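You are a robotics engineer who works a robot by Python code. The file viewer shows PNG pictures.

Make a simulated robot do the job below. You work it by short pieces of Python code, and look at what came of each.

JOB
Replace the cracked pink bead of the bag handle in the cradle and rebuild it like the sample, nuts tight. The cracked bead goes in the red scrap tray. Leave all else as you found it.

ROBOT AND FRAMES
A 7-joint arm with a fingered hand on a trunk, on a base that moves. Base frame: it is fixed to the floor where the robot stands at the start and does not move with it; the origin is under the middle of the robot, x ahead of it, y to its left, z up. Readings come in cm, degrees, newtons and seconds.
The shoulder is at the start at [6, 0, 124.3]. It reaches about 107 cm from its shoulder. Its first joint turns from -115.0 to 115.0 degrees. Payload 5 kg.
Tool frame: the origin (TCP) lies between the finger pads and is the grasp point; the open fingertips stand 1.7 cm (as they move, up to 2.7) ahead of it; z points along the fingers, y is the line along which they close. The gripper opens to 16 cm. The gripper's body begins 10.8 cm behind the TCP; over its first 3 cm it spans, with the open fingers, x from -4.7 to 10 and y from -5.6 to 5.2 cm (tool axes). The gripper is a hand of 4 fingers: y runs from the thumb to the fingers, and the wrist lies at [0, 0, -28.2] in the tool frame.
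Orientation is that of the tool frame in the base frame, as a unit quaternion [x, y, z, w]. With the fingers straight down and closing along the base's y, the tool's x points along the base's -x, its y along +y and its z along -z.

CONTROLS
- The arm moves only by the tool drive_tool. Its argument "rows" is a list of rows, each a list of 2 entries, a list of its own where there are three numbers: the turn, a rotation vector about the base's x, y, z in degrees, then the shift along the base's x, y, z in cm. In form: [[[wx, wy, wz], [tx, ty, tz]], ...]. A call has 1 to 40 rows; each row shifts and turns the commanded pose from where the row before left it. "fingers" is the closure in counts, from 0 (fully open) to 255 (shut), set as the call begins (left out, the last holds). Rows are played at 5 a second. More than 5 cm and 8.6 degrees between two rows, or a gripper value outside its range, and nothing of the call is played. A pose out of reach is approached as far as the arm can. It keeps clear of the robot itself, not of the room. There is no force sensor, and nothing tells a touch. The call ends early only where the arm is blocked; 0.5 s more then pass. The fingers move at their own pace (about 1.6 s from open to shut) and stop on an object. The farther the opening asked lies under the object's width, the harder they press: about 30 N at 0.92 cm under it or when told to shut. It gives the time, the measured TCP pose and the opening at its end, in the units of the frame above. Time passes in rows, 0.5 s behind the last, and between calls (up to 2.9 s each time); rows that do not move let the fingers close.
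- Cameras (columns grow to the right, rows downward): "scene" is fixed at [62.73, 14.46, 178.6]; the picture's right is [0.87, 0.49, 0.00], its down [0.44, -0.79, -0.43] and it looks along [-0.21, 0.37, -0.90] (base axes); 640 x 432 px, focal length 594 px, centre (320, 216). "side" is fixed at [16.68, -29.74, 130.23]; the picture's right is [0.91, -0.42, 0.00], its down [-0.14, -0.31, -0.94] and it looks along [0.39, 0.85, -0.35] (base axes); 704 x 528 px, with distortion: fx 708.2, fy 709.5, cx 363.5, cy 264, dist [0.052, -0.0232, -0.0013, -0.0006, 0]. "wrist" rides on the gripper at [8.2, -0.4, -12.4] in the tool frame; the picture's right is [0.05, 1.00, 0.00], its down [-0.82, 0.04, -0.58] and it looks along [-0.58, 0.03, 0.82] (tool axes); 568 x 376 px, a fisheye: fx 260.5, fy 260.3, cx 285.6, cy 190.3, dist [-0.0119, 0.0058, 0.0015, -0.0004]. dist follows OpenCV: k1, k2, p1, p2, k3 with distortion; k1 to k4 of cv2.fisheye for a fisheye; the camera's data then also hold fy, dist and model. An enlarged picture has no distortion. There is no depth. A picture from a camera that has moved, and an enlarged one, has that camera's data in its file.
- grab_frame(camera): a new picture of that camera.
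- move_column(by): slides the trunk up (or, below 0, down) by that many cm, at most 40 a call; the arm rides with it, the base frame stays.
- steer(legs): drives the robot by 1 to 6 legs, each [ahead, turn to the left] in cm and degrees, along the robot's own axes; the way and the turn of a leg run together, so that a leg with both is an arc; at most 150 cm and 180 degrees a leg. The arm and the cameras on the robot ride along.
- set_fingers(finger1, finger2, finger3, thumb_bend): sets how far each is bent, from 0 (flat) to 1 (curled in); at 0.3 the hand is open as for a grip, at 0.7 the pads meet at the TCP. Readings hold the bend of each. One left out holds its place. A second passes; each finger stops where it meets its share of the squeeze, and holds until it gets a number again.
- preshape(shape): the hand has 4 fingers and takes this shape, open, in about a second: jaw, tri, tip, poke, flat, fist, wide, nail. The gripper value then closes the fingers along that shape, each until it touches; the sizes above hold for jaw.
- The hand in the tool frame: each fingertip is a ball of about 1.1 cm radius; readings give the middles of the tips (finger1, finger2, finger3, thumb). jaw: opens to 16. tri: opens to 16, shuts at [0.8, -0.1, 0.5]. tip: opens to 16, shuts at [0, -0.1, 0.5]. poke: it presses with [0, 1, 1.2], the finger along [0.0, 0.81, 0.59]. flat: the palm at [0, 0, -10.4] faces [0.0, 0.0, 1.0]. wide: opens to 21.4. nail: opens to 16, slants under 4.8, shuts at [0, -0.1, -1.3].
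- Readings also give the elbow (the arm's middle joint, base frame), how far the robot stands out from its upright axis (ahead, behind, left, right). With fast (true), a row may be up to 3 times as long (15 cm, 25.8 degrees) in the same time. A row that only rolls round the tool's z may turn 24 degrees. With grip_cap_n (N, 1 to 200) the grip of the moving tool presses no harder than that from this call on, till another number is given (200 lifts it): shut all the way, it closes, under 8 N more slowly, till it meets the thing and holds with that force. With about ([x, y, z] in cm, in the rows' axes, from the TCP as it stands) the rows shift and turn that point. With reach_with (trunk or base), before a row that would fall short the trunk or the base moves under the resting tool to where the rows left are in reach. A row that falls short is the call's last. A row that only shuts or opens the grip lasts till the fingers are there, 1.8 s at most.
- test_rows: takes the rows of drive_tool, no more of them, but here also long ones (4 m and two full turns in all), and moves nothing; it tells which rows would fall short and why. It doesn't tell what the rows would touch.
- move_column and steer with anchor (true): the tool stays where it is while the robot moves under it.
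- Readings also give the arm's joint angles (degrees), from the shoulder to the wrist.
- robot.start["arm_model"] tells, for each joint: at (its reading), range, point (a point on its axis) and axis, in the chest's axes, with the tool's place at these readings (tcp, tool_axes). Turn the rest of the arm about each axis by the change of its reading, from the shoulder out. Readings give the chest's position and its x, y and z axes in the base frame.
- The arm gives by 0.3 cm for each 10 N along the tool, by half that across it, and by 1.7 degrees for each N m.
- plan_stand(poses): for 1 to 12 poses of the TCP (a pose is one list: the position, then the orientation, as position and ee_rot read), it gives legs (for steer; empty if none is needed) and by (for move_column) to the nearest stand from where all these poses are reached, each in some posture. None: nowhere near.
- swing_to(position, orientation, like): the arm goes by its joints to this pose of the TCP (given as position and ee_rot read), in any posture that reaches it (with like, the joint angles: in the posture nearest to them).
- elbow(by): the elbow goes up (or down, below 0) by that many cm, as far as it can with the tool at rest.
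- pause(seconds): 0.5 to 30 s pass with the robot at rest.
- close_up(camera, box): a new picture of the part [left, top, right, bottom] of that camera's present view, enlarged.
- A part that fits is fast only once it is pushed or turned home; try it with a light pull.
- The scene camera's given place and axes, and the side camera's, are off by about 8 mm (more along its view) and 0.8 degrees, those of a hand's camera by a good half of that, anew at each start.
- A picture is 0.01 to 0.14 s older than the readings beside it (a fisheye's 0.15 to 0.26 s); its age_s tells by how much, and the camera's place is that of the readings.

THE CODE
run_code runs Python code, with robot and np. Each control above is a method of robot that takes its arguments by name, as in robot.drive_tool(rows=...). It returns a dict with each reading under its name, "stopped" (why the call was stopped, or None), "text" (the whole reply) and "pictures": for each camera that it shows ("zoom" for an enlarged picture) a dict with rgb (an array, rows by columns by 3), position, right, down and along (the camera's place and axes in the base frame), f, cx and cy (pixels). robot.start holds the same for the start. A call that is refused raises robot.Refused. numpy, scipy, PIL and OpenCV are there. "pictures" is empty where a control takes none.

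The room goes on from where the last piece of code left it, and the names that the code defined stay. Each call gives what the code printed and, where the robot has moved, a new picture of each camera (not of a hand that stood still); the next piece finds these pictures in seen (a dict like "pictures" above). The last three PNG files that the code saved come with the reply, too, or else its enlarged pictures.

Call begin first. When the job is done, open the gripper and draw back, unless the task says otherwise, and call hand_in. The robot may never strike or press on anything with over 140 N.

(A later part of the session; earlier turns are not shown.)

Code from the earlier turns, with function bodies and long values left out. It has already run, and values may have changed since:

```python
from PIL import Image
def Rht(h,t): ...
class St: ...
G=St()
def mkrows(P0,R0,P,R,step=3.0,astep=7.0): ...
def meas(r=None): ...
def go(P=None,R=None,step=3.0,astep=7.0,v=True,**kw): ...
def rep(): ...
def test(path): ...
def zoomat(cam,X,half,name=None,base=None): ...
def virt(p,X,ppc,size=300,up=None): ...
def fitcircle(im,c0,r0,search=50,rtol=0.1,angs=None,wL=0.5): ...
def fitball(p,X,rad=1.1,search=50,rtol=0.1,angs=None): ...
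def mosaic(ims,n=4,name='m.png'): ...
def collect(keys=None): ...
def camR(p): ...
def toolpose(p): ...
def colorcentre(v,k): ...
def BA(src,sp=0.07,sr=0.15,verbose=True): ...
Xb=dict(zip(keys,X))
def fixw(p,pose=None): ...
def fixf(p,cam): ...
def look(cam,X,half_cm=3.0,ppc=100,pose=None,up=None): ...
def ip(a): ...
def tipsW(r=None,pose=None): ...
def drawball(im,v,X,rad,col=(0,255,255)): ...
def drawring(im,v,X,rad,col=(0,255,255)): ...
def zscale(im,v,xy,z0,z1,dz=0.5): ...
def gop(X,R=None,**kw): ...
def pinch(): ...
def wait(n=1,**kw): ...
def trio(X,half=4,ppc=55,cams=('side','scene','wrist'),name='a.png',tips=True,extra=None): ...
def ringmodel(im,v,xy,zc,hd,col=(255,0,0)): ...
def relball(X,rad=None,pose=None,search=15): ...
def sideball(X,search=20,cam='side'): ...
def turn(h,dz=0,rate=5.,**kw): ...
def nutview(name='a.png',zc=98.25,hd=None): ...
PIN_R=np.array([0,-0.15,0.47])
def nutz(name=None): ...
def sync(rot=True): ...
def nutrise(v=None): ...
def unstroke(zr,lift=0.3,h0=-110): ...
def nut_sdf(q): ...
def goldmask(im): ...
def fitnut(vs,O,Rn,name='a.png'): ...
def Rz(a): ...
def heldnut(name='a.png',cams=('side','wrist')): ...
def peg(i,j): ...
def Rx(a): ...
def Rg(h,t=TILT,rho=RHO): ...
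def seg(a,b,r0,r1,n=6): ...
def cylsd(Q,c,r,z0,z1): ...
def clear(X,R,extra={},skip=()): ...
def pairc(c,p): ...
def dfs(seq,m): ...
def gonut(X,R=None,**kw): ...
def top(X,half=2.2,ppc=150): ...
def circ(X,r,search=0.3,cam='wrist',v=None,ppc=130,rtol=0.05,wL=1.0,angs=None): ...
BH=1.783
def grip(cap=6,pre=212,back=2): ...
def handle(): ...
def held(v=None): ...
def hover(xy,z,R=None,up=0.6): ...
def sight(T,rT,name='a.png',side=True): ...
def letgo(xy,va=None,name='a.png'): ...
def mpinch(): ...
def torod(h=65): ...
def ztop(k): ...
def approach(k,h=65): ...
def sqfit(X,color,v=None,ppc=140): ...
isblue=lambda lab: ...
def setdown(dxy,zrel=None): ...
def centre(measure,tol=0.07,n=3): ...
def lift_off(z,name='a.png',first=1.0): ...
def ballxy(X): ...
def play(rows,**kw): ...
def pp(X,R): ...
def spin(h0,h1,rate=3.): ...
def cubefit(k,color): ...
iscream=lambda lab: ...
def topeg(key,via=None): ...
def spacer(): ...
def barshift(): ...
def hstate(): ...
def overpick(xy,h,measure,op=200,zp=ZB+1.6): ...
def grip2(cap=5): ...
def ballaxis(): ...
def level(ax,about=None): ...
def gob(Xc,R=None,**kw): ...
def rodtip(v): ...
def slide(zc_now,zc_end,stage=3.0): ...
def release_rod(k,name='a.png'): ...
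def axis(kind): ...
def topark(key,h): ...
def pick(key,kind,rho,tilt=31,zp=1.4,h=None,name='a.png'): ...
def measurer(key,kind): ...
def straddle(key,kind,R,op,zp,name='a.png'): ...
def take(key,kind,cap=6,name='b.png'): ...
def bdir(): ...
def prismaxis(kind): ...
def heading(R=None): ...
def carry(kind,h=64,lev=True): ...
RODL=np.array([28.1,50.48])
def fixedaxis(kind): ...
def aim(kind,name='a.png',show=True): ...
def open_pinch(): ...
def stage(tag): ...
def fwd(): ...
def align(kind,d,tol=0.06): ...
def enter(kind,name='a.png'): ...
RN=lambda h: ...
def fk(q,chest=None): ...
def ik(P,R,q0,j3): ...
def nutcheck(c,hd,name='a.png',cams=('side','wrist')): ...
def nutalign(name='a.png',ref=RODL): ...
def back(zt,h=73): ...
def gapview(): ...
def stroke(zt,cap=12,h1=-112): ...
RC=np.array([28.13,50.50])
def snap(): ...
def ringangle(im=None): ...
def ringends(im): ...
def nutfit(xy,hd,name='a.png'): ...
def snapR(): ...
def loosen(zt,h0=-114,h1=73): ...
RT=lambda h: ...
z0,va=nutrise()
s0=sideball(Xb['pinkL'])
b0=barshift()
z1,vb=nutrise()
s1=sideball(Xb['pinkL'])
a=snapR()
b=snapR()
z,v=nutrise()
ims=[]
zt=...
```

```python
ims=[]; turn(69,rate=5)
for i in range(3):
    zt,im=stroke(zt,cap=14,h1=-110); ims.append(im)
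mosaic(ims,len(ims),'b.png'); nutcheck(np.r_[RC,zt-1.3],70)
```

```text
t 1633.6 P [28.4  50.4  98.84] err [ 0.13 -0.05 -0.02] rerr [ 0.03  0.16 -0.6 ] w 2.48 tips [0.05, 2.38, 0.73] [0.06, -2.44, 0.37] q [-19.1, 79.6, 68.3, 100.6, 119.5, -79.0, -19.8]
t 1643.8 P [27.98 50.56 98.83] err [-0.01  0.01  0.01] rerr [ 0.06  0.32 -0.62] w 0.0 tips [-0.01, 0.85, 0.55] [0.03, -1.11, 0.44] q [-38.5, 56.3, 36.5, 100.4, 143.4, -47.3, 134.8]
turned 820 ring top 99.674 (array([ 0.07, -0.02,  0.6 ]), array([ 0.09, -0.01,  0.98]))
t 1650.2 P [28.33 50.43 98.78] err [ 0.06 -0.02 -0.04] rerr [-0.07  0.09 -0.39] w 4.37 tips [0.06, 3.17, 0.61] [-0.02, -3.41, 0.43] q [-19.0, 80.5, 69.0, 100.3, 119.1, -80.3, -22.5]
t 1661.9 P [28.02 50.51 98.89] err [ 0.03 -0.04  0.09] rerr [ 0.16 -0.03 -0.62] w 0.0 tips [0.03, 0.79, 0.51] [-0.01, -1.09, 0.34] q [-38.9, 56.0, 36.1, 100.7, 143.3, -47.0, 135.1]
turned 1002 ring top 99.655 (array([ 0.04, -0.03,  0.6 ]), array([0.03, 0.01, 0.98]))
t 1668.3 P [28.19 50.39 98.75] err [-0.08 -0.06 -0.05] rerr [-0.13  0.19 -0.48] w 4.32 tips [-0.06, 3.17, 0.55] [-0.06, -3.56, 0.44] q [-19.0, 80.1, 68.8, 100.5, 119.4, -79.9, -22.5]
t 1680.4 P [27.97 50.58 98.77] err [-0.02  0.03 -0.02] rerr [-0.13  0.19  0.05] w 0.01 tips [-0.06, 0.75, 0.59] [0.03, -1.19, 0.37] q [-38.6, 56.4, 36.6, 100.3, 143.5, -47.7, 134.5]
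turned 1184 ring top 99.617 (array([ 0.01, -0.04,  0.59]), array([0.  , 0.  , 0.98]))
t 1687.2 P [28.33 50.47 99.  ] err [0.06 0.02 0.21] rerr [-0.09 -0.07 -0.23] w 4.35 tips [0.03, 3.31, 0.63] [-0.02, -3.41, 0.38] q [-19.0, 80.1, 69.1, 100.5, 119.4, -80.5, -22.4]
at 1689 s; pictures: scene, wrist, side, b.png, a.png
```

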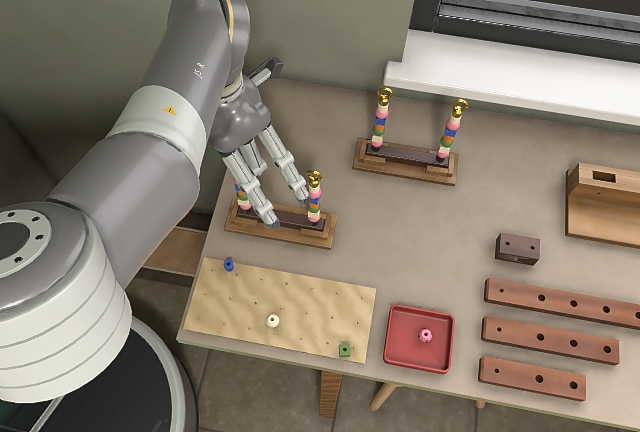

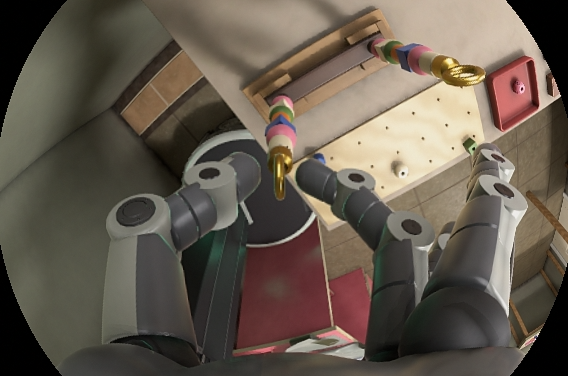

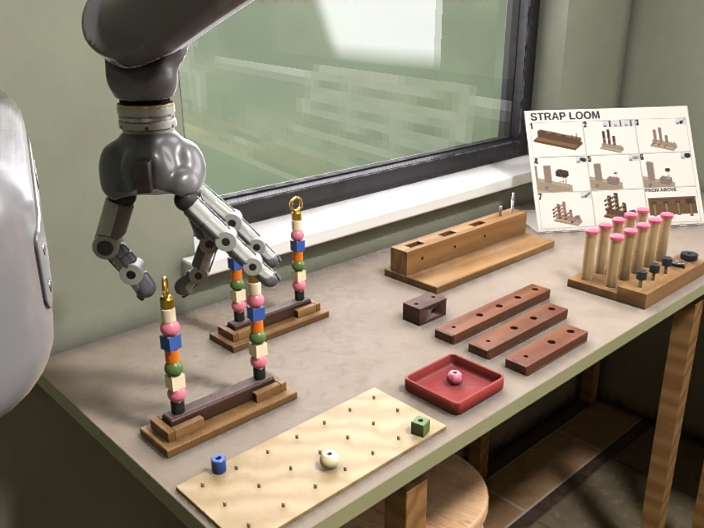

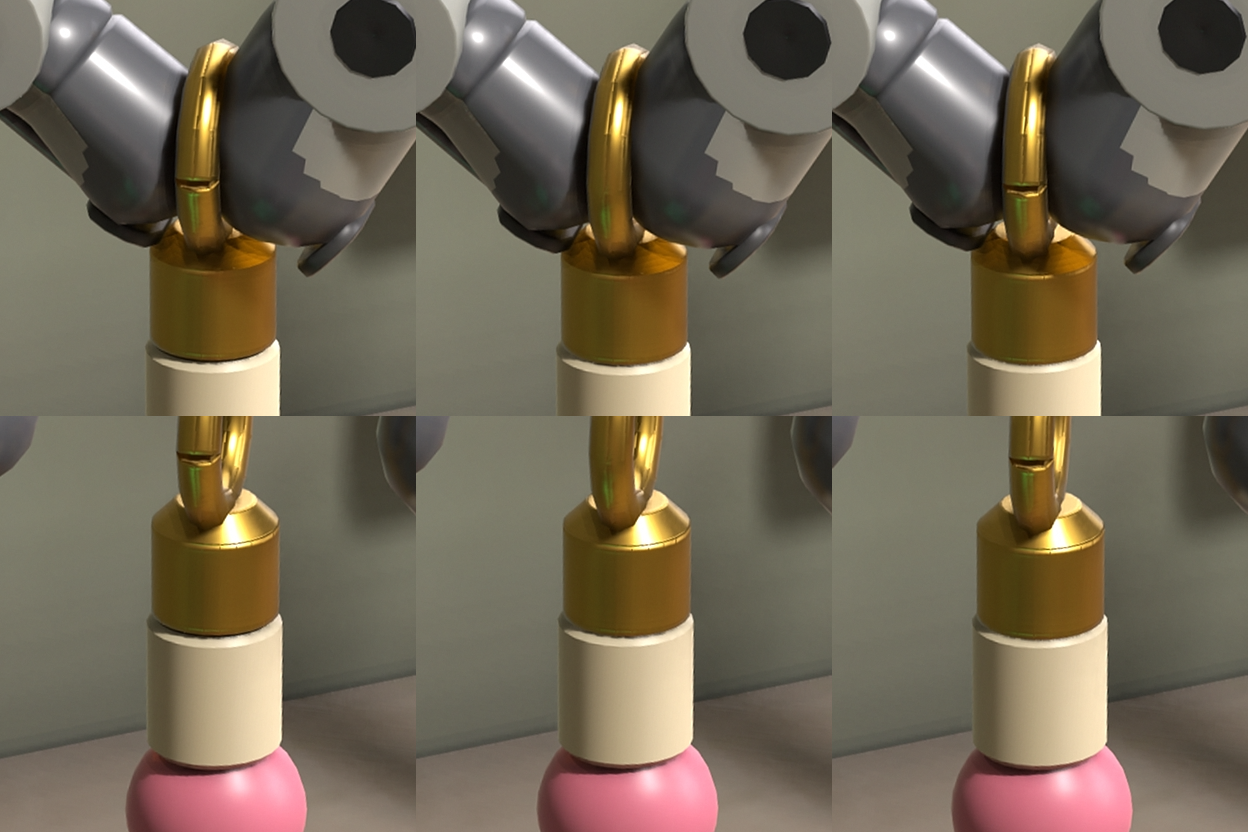

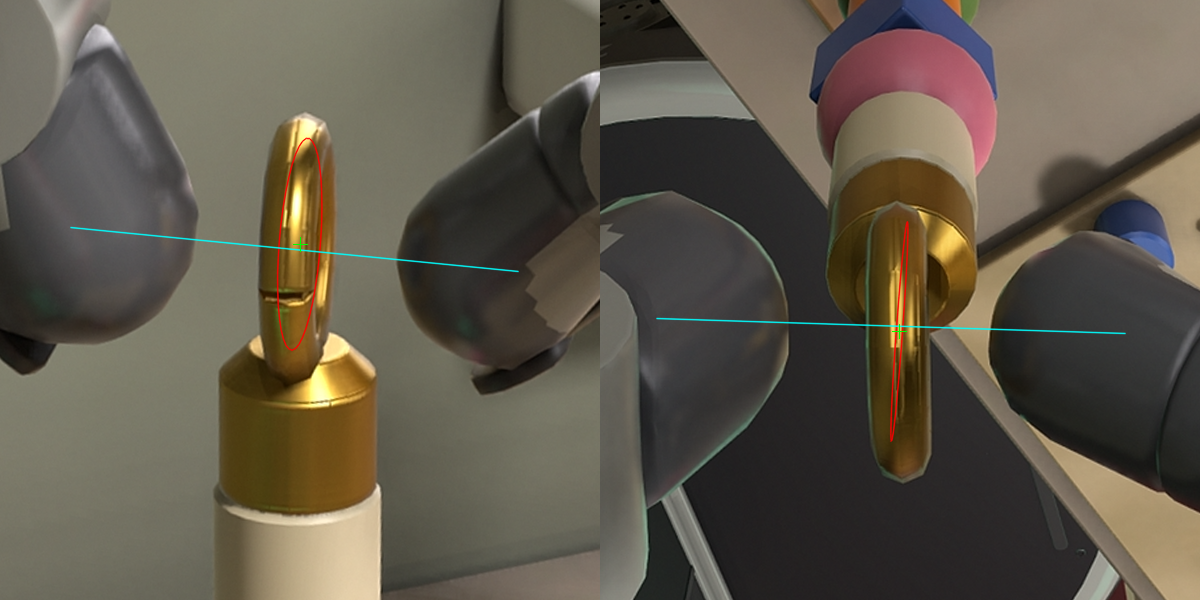

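```python
gop([*RC,zt-1.37],Rht(G.h,0),v=False)
wait(1,fingers=228); wait(3,fingers=255,grip_cap_n=20); ims=[snap()]; print(ringends(ims[-1]))
for h1 in (27,-18,-48,-78,-108):
    h0=G.h; turn(h1,rate=4,dz=-0.007); G.tight+=h0-h1; ims.append(snap()); a=ringends(ims[-1]); print('ring angle',a,'ring heading',round(G.h+(a+2.1)/0.84,1),hstate())
    if a>8: break
mosaic(ims[1:],len(ims)-1,'b.png')
```

```text
-1.8
t 1695.6 P [28.09 50.42 98.67] err [-0.11  0.05 -0.04] rerr [-0.39 -0.33 -0.04] w 0.04 tips [0.0, 0.87, 0.57] [0.0, -1.05, 0.39] q [-22.0, 74.0, 62.7, 100.8, 122.4, -72.3, 18.9]
ring angle -1.6 ring heading 27.6 (array([ 0.03, -0.04,  0.59]), array([0.  , 0.01, 0.98]))
t 1698.5 P [28.07 50.32 98.63] err [-0.01 -0.04 -0.07] rerr [-0.47 -0.04 -0.06] w 0.04 tips [0.0, 0.87, 0.57] [0.0, -1.05, 0.39] q [-26.0, 68.3, 55.6, 100.5, 126.9, -64.2, 58.8]
ring angle -1.6 ring heading -17.4 (array([-0.  , -0.05,  0.6 ]), array([-0.03,  0.  ,  0.98]))
t 1700.8 P [27.96 50.52 98.65] err [-0.06  0.12 -0.05] rerr [-0.48  0.34 -0.01] w 0.04 tips [0.0, 0.87, 0.57] [0.02, -0.91, 0.23] q [-29.3, 64.6, 50.4, 100.2, 130.9, -58.7, 84.5]
ring angle -1.4 ring heading -47.2 (array([-0.02, -0.02,  0.63]), array([-0.03,  0.01,  0.98]))
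t 1702.7 P [27.82 50.45 98.61] err [-0.16 -0.02 -0.08] rerr [-0.23  0.63  0.09] w 0.04 tips [0.0, 0.87, 0.57] [0.02, -0.91, 0.23] q [-33.0, 60.7, 44.4, 100.2, 136.4, -53.2, 108.9]
ring angle -1.4 ring heading -77.2 (array([-0.01,  0.01,  0.62]), array([-0.01,  0.01,  0.98]))
t 1704.7 P [27.98 50.69 98.66] err [-0.01  0.14 -0.02] rerr [-0.38  0.72  0.02] w 0.04 tips [0.0, 0.87, 0.57] [0.02, -0.91, 0.23] q [-37.5, 57.7, 38.0, 99.9, 142.1, -48.5, 133.4]
ring angle 0.0 ring heading -105.5 (array([ 0.01, -0.01,  0.62]), array([0.  , 0.01, 0.98]))
at 1705 s; pictures: scene, wrist, side, b.png
```

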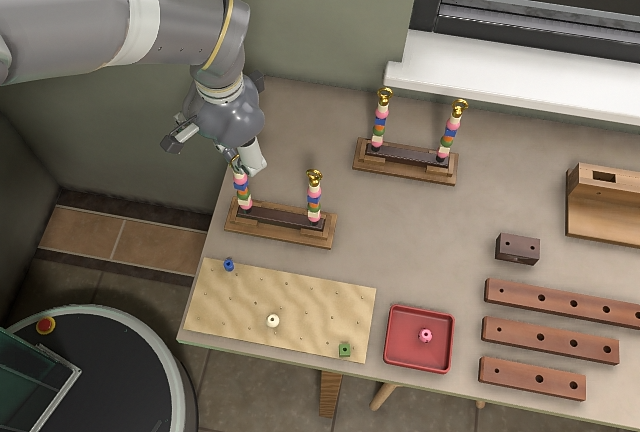

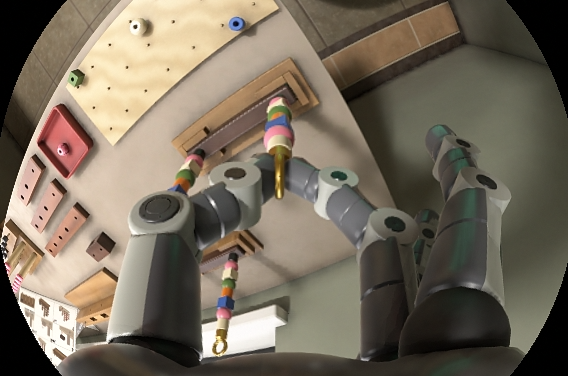

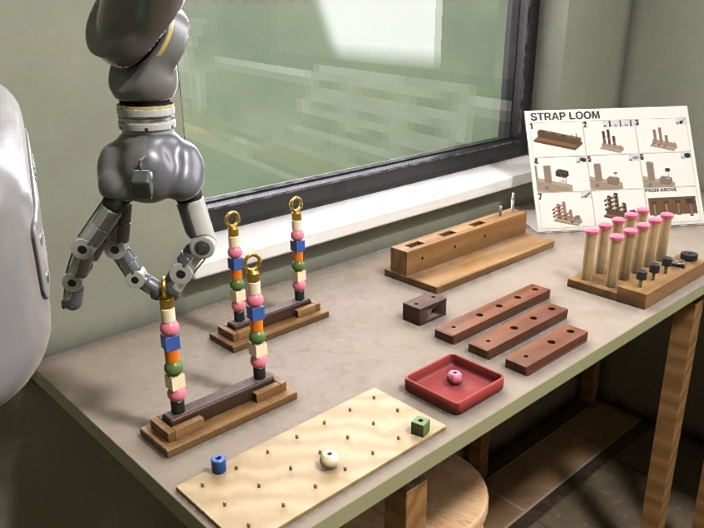

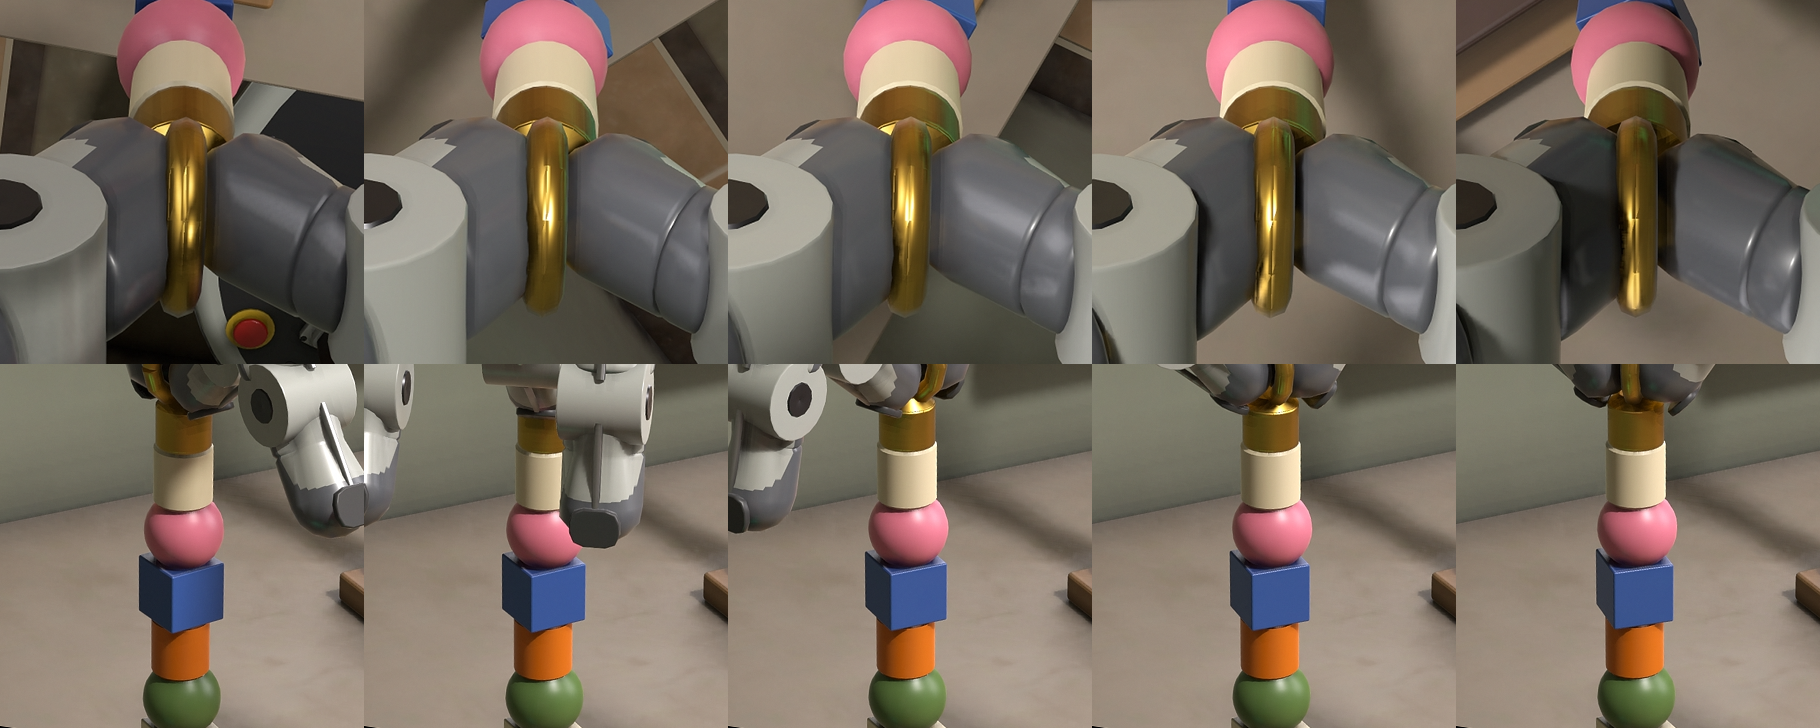

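```python
wait(2,fingers=180); zt=nutrise()[0]; print(zt)
turn(8,rate=8.5); sync()
zc=ztop(2)-BH/2-0.15
test([pp([*RC,zc],Rht(8,0)),pp([*RC,zc],Rht(45,0))])
gop([*RC,94.5],Rht(8,0),step=0.8,v=False); wait(1); rep()
trio([*RC,96],half=7,ppc=32,cams=('side','scene','wrist'),name='a.png',tips=False)
```

```text
99.57806809972789
t 1709.9 P [28.   50.42 98.5 ] err [-0.15  0.07 -0.18] rerr [-0.12  0.11 -0.09] w 4.8 tips [-0.08, 3.4, 0.55] [0.02, -3.59, 0.46] q [-23.5, 72.0, 59.8, 100.5, 123.7, -68.6, 35.9]
every row is in reach
fingertips at the last pose, as now bent (base frame): [[39.2, 43.7, 93.2], [30.7, 48.0, 91.1], [34.8, 39.6, 92.9], [25.8, 52.9, 91.3]]
t 1711.6 P [28.16 50.35 95.06] err [ 0.01 -0.    0.09] rerr [-0.13  0.22 -0.43] w 4.8 tips [-0.08, 3.4, 0.55] [0.02, -3.59, 0.46] q [-24.4, 75.7, 57.9, 99.0, 119.6, -66.8, 36.4]
at 1712 s; pictures: scene, wrist, side, a.png
```

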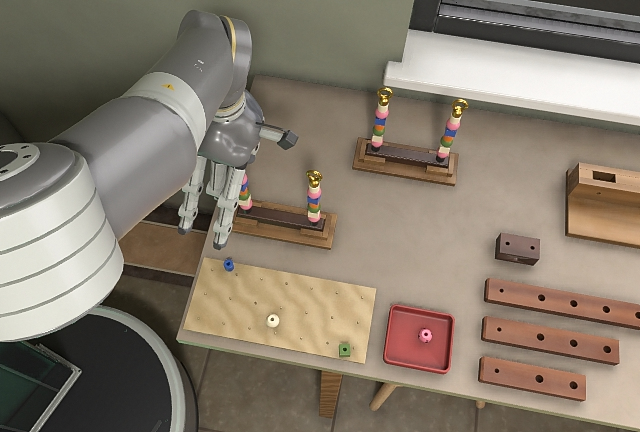

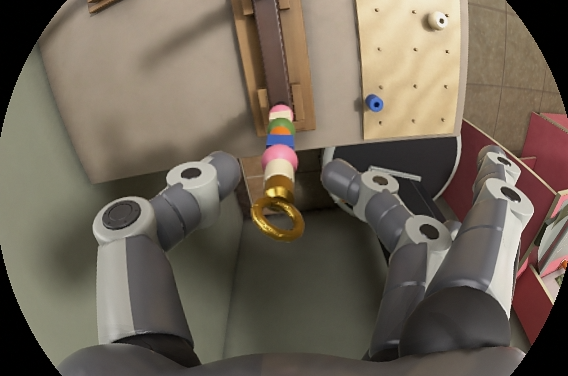

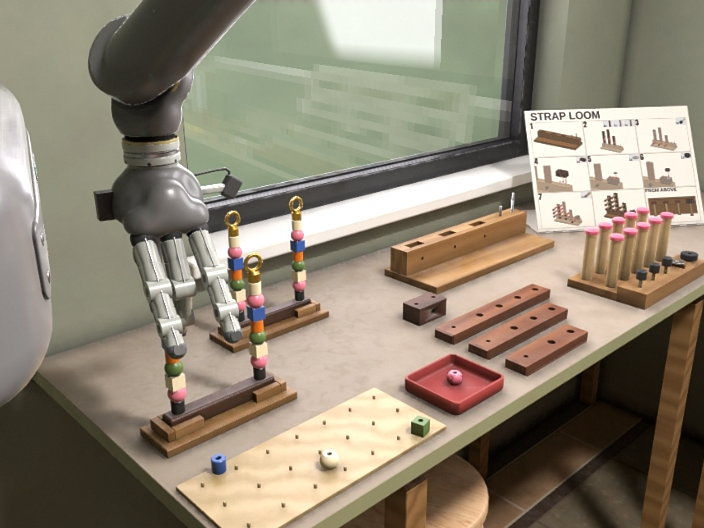

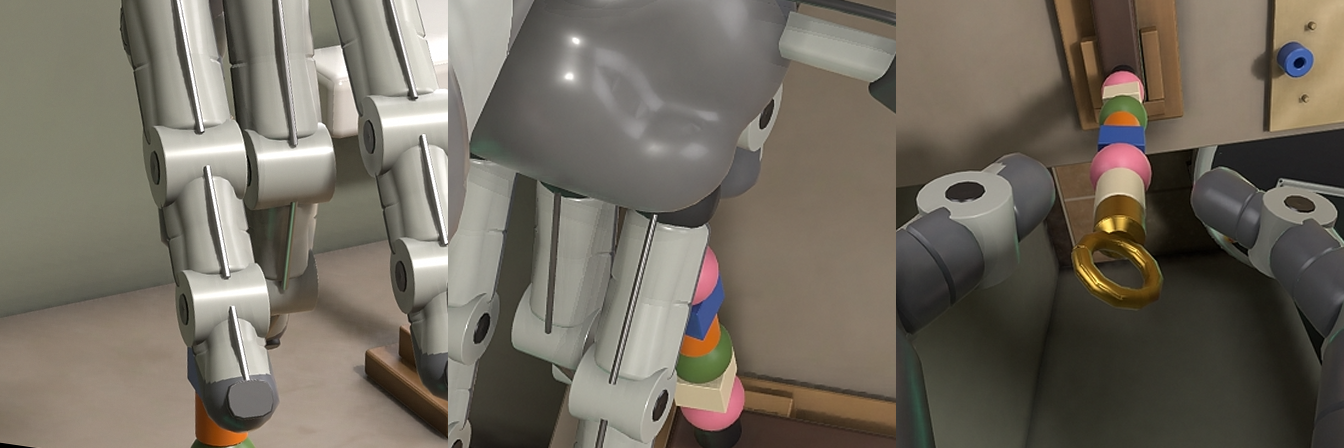

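```python
gop([*RC,zc],step=0.4,v=False); wait(1,fingers=205); rep()
v=top([*RC,zc],3,100); mosaic([v['rgb']],1,'a.png')
```

```text
t 1715.3 P [28.24 50.34 91.68] err [ 0.09 -0.01  0.1 ] rerr [-0.13  0.22 -0.43] w 3.09 tips [0.04, 2.62, 0.56] [0.02, -2.82, 0.38] q [-25.2, 79.3, 56.1, 97.2, 115.9, -65.2, 36.6]
at 1715 s; pictures: scene, wrist, side, a.png
```

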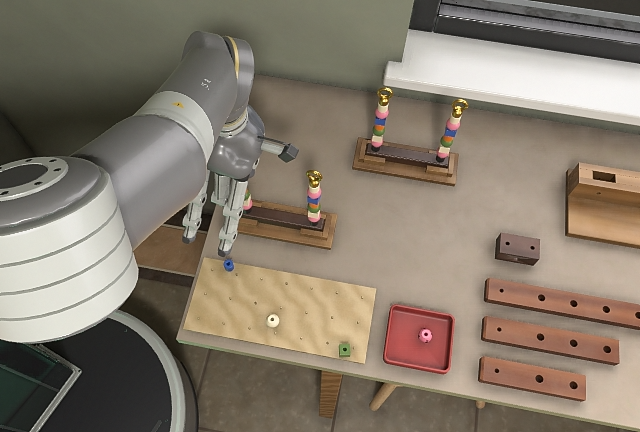

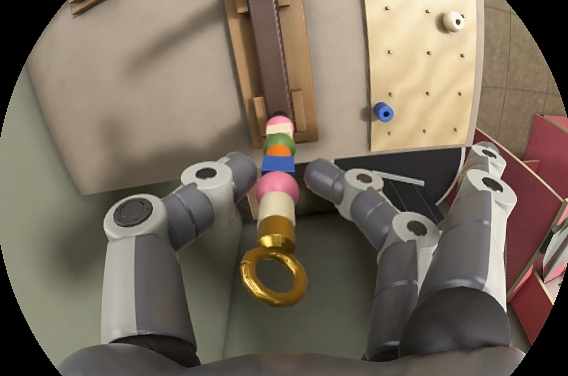

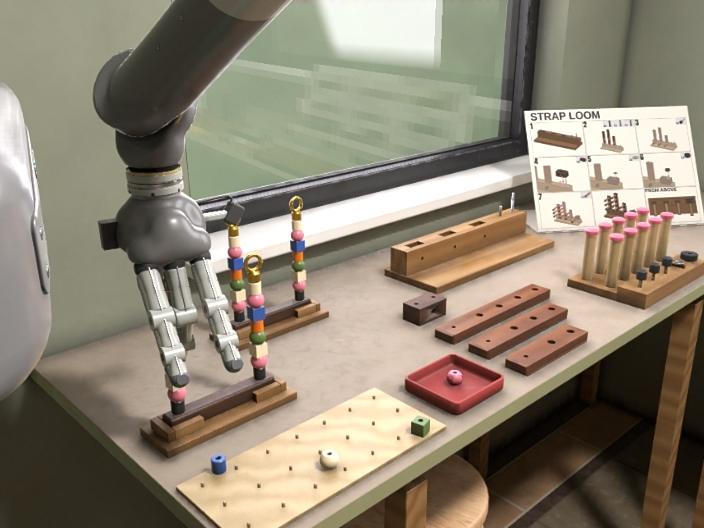

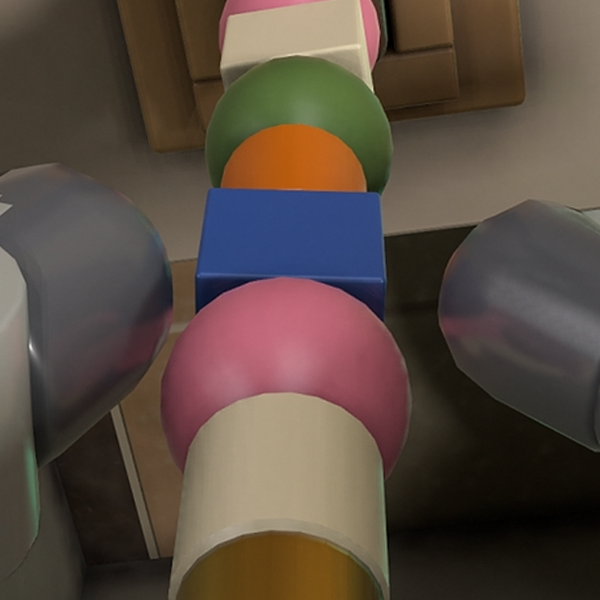

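```python
go(G.P-0.11*bdir(),v=False)
wait(3,fingers=255,grip_cap_n=12); ims=[top([*RC,zc],3,70)['rgb']]
for h1 in (24,42):
    turn(h1,rate=3); wait(1); ims.append(top([*RC,zc],3,70)['rgb']); print(barshift())
wait(2,fingers=182); ims.append(top([*RC,zc],3,70)['rgb'])
gop([*RC,98.2],step=0.7,v=False); turn(72,rate=6); sync(); gop([*RC,98.2],Rht(72,0),v=False); wait(1,fingers=215)
mosaic(ims,4,'b.png'); nutcheck(np.r_[RC,98.25],74); mosaic([look('side',[*RODL,90],7,40)['rgb']],1,'c.png')
```

```text
t 1719.2 P [28.15 50.4  91.68] err [-0.03 -0.07  0.1 ] rerr [-0.11 -0.02 -0.46] w 1.43 tips [-0.03, 1.54, 0.6] [0.04, -2.0, 0.33] q [-24.4, 80.9, 57.7, 96.8, 114.9, -67.1, 21.5]
[0.09 0.   0.99]
t 1721.9 P [28.35 50.47 91.56] err [ 0.13 -0.03 -0.02] rerr [ 0.16 -0.43 -0.06] w 1.2 tips [-0.09, 1.24, 0.53] [-0.08, -1.83, 0.36] q [-23.2, 82.3, 60.0, 97.2, 113.6, -69.9, 4.7]
[-0.03  0.    0.95]
t 1728.4 P [28.39 50.42 98.72] err [ 0.12 -0.03  0.05] rerr [ 0.04 -0.25  0.18] w 4.6 tips [-0.04, 3.29, 0.66] [-0.03, -3.58, 0.39] q [-19.1, 80.2, 68.6, 100.6, 118.8, -79.8, -22.9]
at 1730 s; pictures: scene, wrist, side, b.png, a.png, c.png
```

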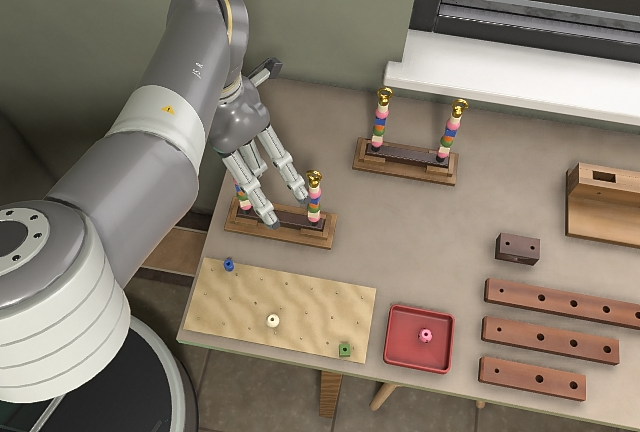

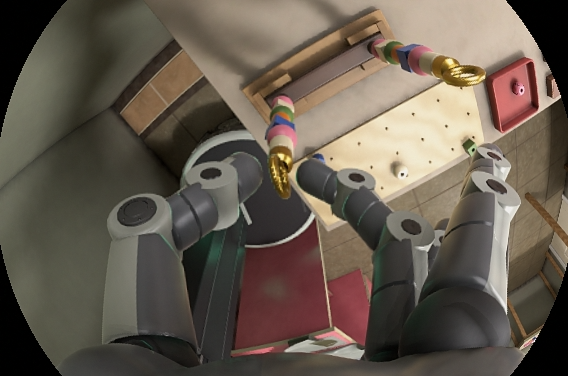

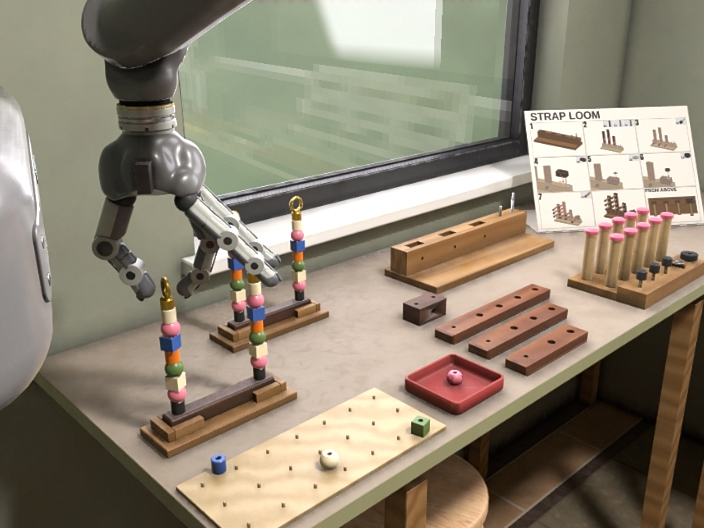

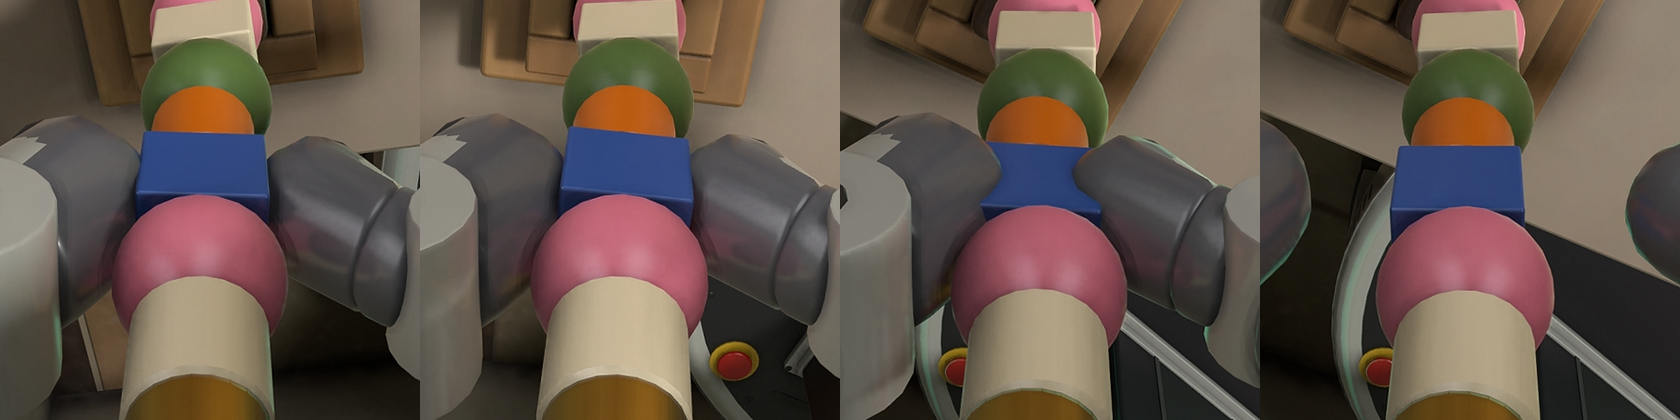

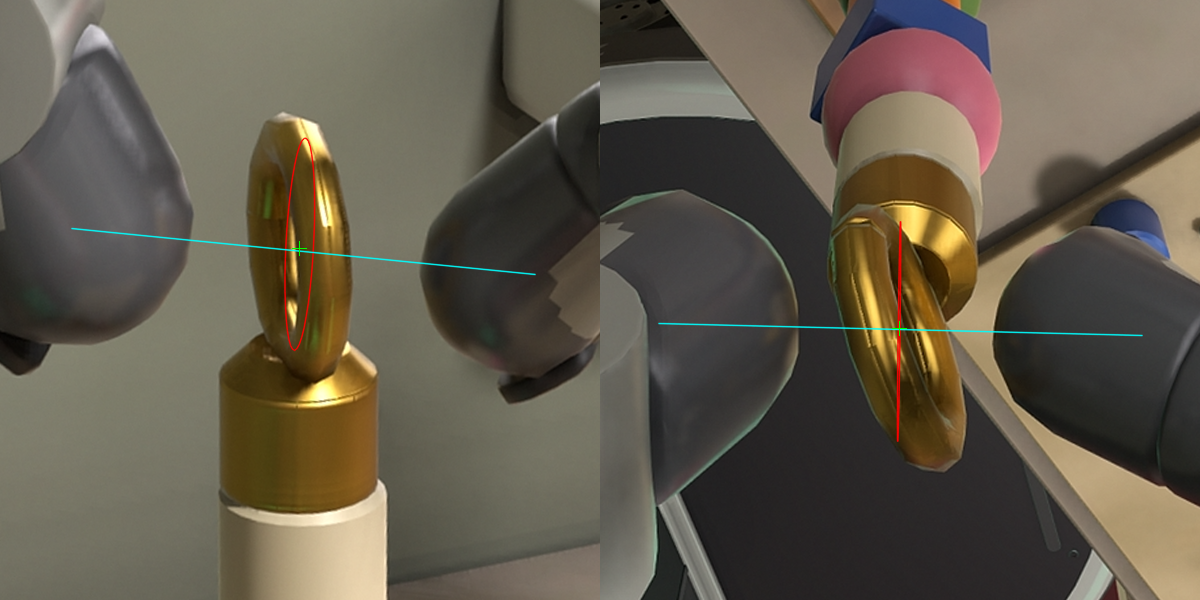

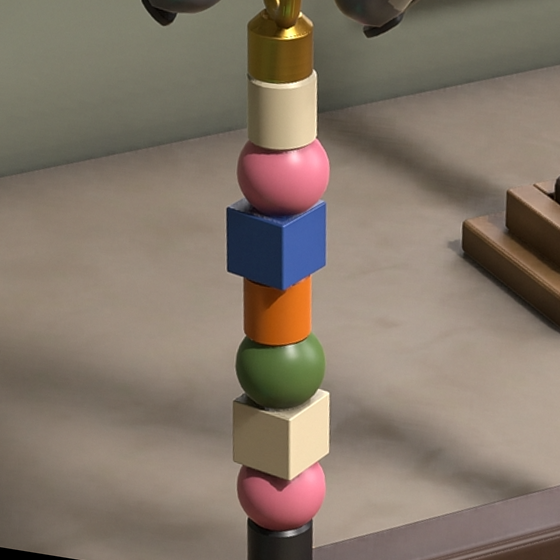

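```python
def tocube(h,dy=0.1):
    wait(2,fingers=182); turn(h,rate=7); sync(); gop([*RC,95],Rht(h,0),step=0.8,v=False); sync(); gop([*RC,zc],step=0.4,v=False); wait(1,fingers=205)
    e=mpinch()-np.r_[RC,zc]; go(G.P-0.7*e*(np.abs(e)>0.08)-dy*bdir(),v=False); wait(1); print('at cube',mpinch()-np.r_[RC,zc])
    return top([*RC,zc],3,70)['rgb']
def cubeyaw(k):
    """picture of cube k from the side, for its yaw"""
    return look('side',[*RC,ztop(k)-BH/2],1.6,130)['rgb']
ims=[tocube(43)]
wait(3,fingers=255,grip_cap_n=12); ims.append(top([*RC,zc],3,70)['rgb'])
for h1 in (26,11):
    turn(h1,rate=3); wait(1); ims.append(top([*RC,zc],3,70)['rgb']); print(barshift())
wait(2,fingers=182); gop([*RC,98.2],step=0.7,v=False); turn(-106,rate=8); sync(); gop([*RC,98.22],Rht(-106,0),v=False); wait(1,fingers=210)
mosaic(ims,4,'b.png'); nutcheck(np.r_[RC,98.25],-106); mosaic([cubeyaw(2),cubeyaw(5)],2,'c.png')
```

```text
t 1732.8 P [28.09 50.37 98.7 ] err [-0.14 -0.02  0.03] rerr [-0.11 -0.04 -0.18] w 4.57 tips [0.0, 3.38, 0.56] [-0.09, -3.57, 0.42] q [-21.1, 76.2, 64.3, 100.6, 120.8, -73.9, 3.9]
at cube [-0.11  0.12  0.06]
t 1742.1 P [28.18 50.41 91.63] err [-0.05 -0.03  0.05] rerr [-0.11 -0.03  0.24] w 0.34 tips [-0.06, 1.18, 0.72] [0.03, -1.75, 0.47] q [-24.3, 80.3, 58.3, 97.3, 115.5, -67.8, 19.2]
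[-0.03  0.    0.99]
t 1744.5 P [28.07 50.42 91.64] err [-0.12 -0.01  0.06] rerr [ 0.12 -0.1  -0.22] w 0.36 tips [-0.06, 1.18, 0.72] [-0.01, -1.7, 0.47] q [-25.6, 78.1, 55.8, 97.7, 116.6, -64.4, 33.3]
[-0.03  0.    0.98]
t 1752.5 P [27.86 50.6  98.59] err [-0.13  0.06 -0.08] rerr [-0.   -0.   -0.35] w 4.58 tips [-0.05, 3.27, 0.58] [-0.01, -3.6, 0.42] q [-38.3, 56.3, 37.1, 100.8, 142.5, -47.6, 131.8]
at 1755 s; pictures: scene, wrist, side, b.png, a.png, c.png
```

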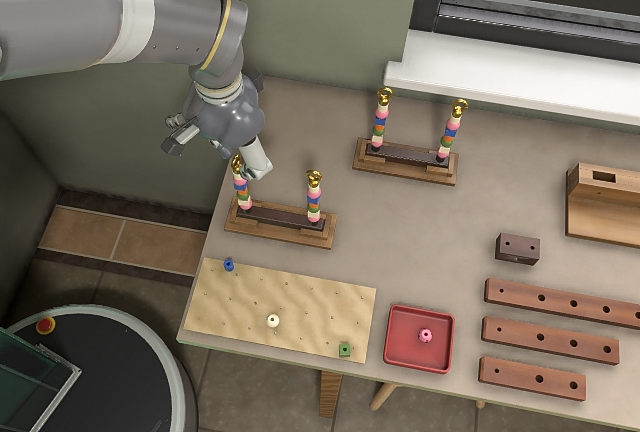

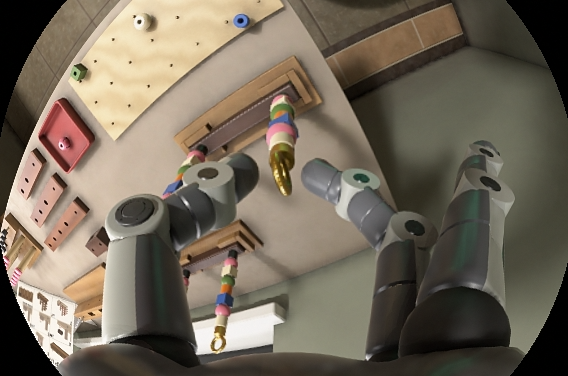

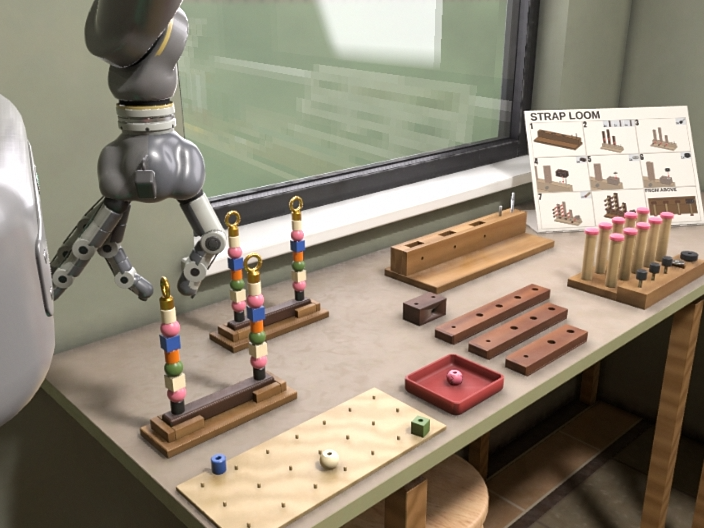

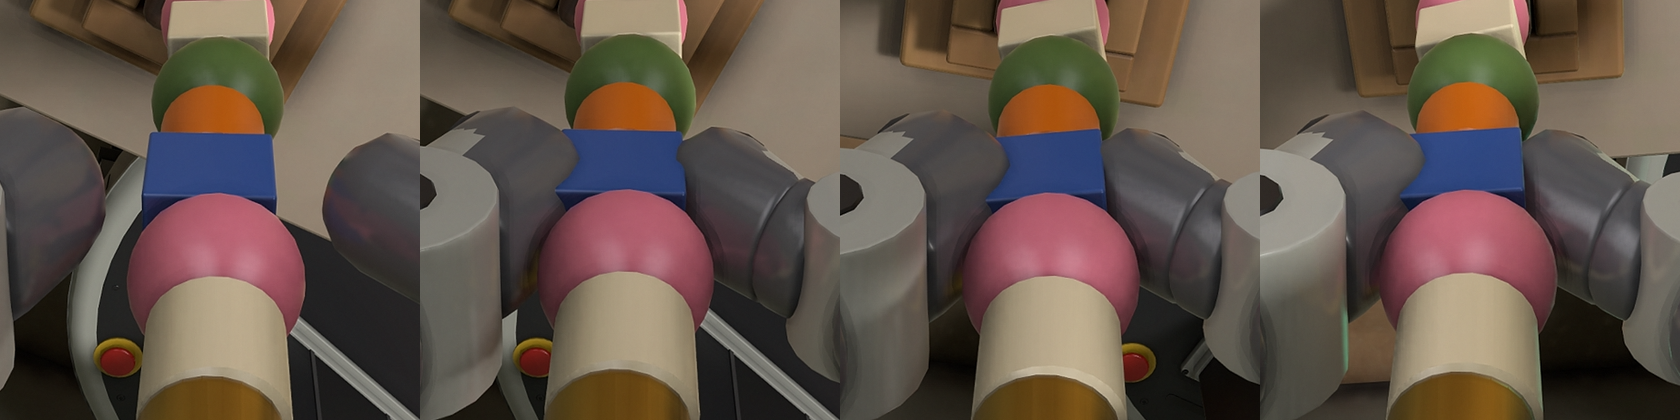

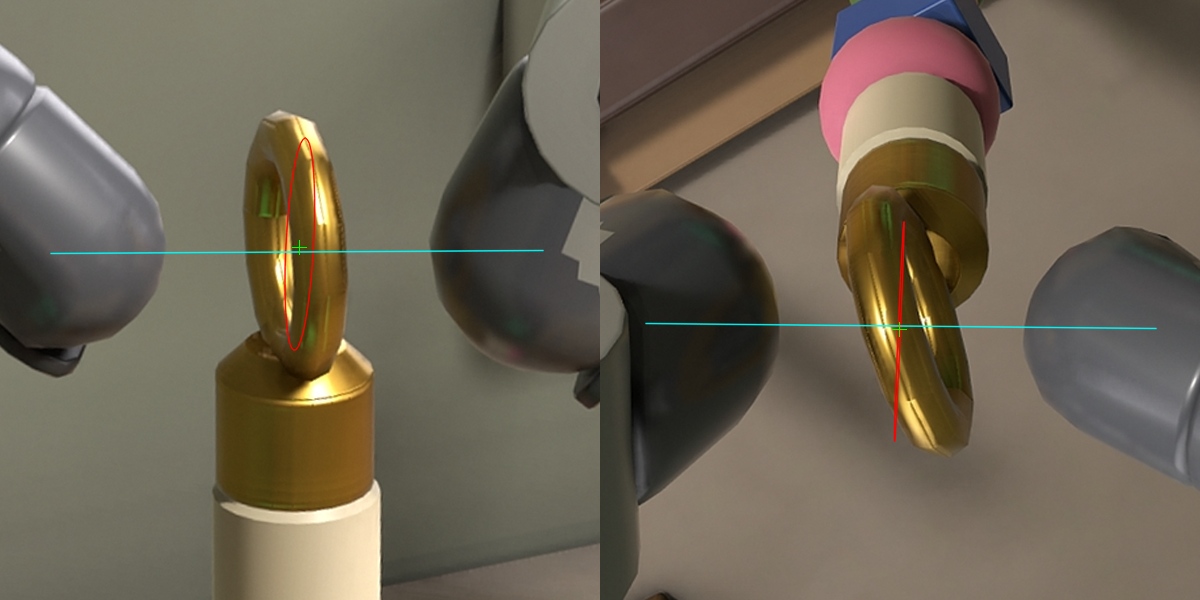

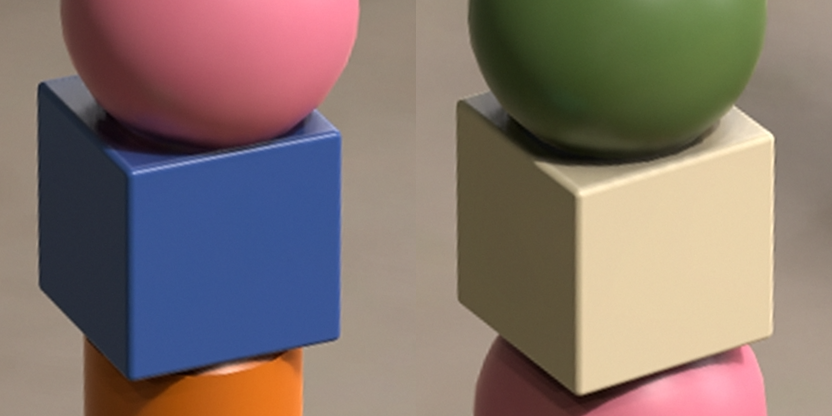

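```python
wait(1,fingers=190); G.un=0
zt,im1=loosen(99.58,h0=-82); zt,im2=loosen(zt,h0=-110)
mosaic([im1,im2],2,'b.png'); mosaic([cubeyaw(2),cubeyaw(5),gapview()],3,'c.png')
```

```text
t 1756.8 P [28.12 50.53 98.88] err [0.14 0.05 0.19] rerr [-0.16 -0.01  0.03] w 4.04 tips [0.01, 3.1, 0.65] [-0.02, -3.27, 0.35] q [-33.8, 59.3, 43.3, 100.6, 137.2, -52.4, 112.4]
t 1767.0 P [28.19 50.22 98.65] err [-0.08 -0.24 -0.1 ] rerr [ 0.2  -0.28 -0.25] w 0.03 tips [0.04, 0.93, 0.55] [0.08, -1.24, 0.38] q [-18.8, 80.1, 69.2, 101.3, 118.7, -80.3, -22.6]
backed off 180 ring top 99.578 angles -12.0 (array([-0.06, -0.02,  0.6 ]), array([ 0.01, -0.01,  0.95]))
t 1773.7 P [27.96 50.45 98.67] err [-0.03 -0.1  -0.08] rerr [ 0.19  0.13 -0.11] w 4.52 tips [-0.01, 3.22, 0.59] [-0.02, -3.51, 0.46] q [-37.9, 56.3, 37.3, 100.9, 142.2, -47.5, 135.5]
t 1785.3 P [28.22 50.32 98.75] err [-0.05 -0.14  0.  ] rerr [ 0.02 -0.41 -0.15] w 0.01 tips [-0.03, 0.9, 0.74] [-0.05, -0.94, 0.39] q [-18.8, 81.1, 69.8, 100.9, 118.3, -81.5, -22.3]
backed off 360 ring top 99.646 angles -7.7 (array([-0.02, -0.  ,  0.6 ]), array([0.01, 0.03, 0.96]))
at 1787 s; pictures: scene, wrist, side, b.png, c.png
```

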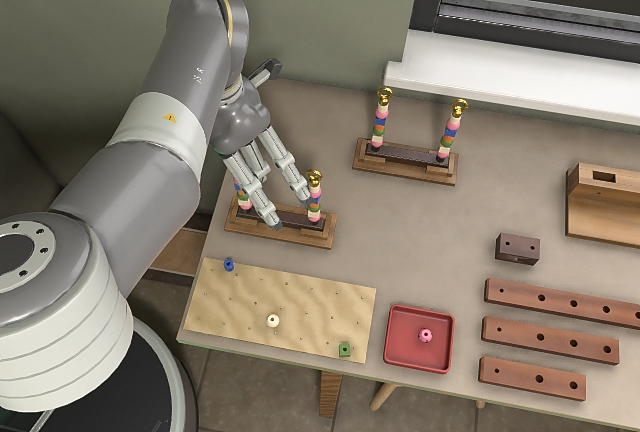

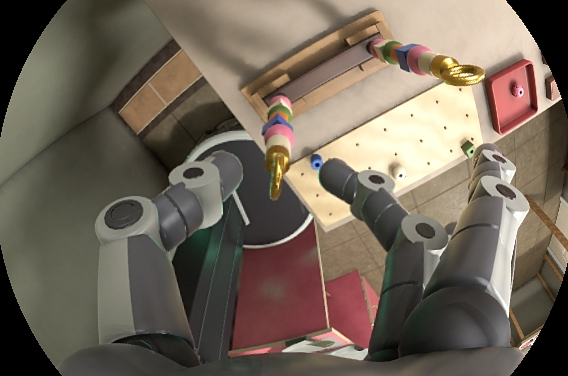

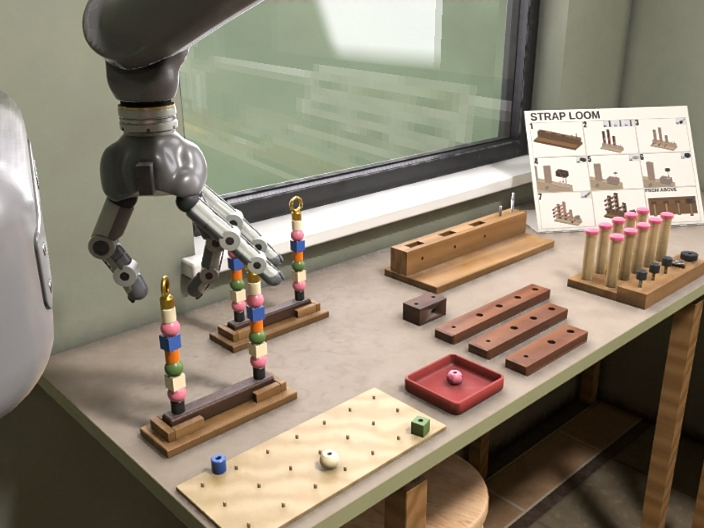

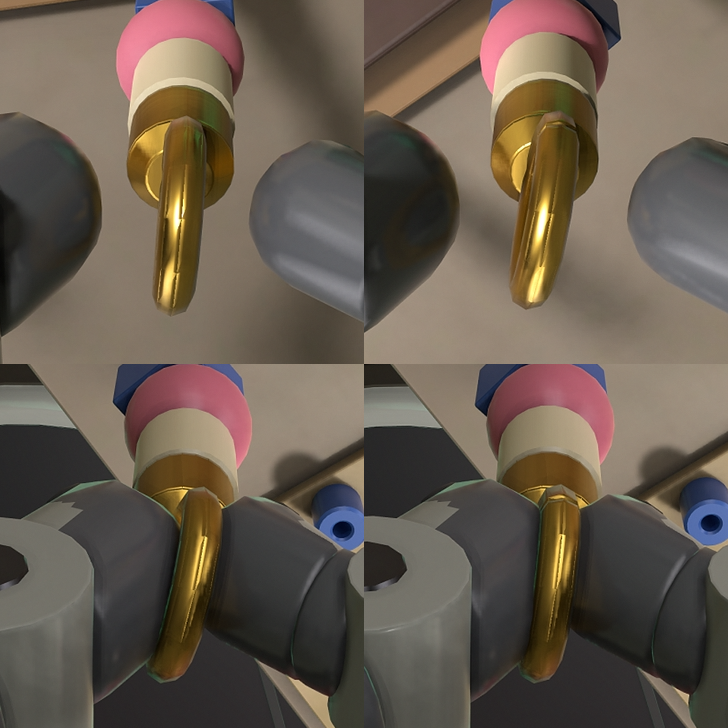

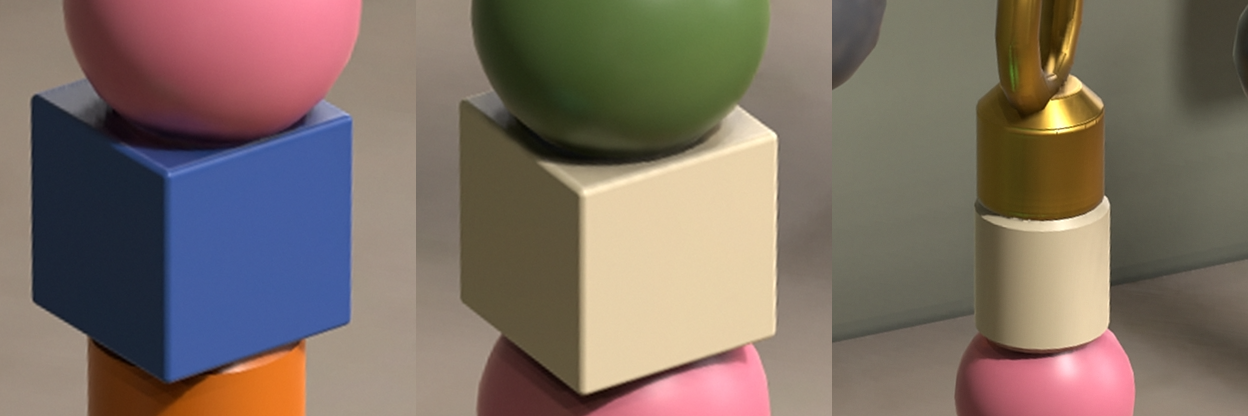

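```python
import inspect
mosaic([cubeyaw(2),cubeyaw(5)],2,'c.png')
Image.fromarray(look('side',[*RC,92],10,40)['rgb']).save('s.png')
print(zc, G.tight, pinch(), G.h)
```

```text
91.1125 1364 [28.13 50.5  98.28] 73
at 1787 s; pictures: c.png, s.png
```

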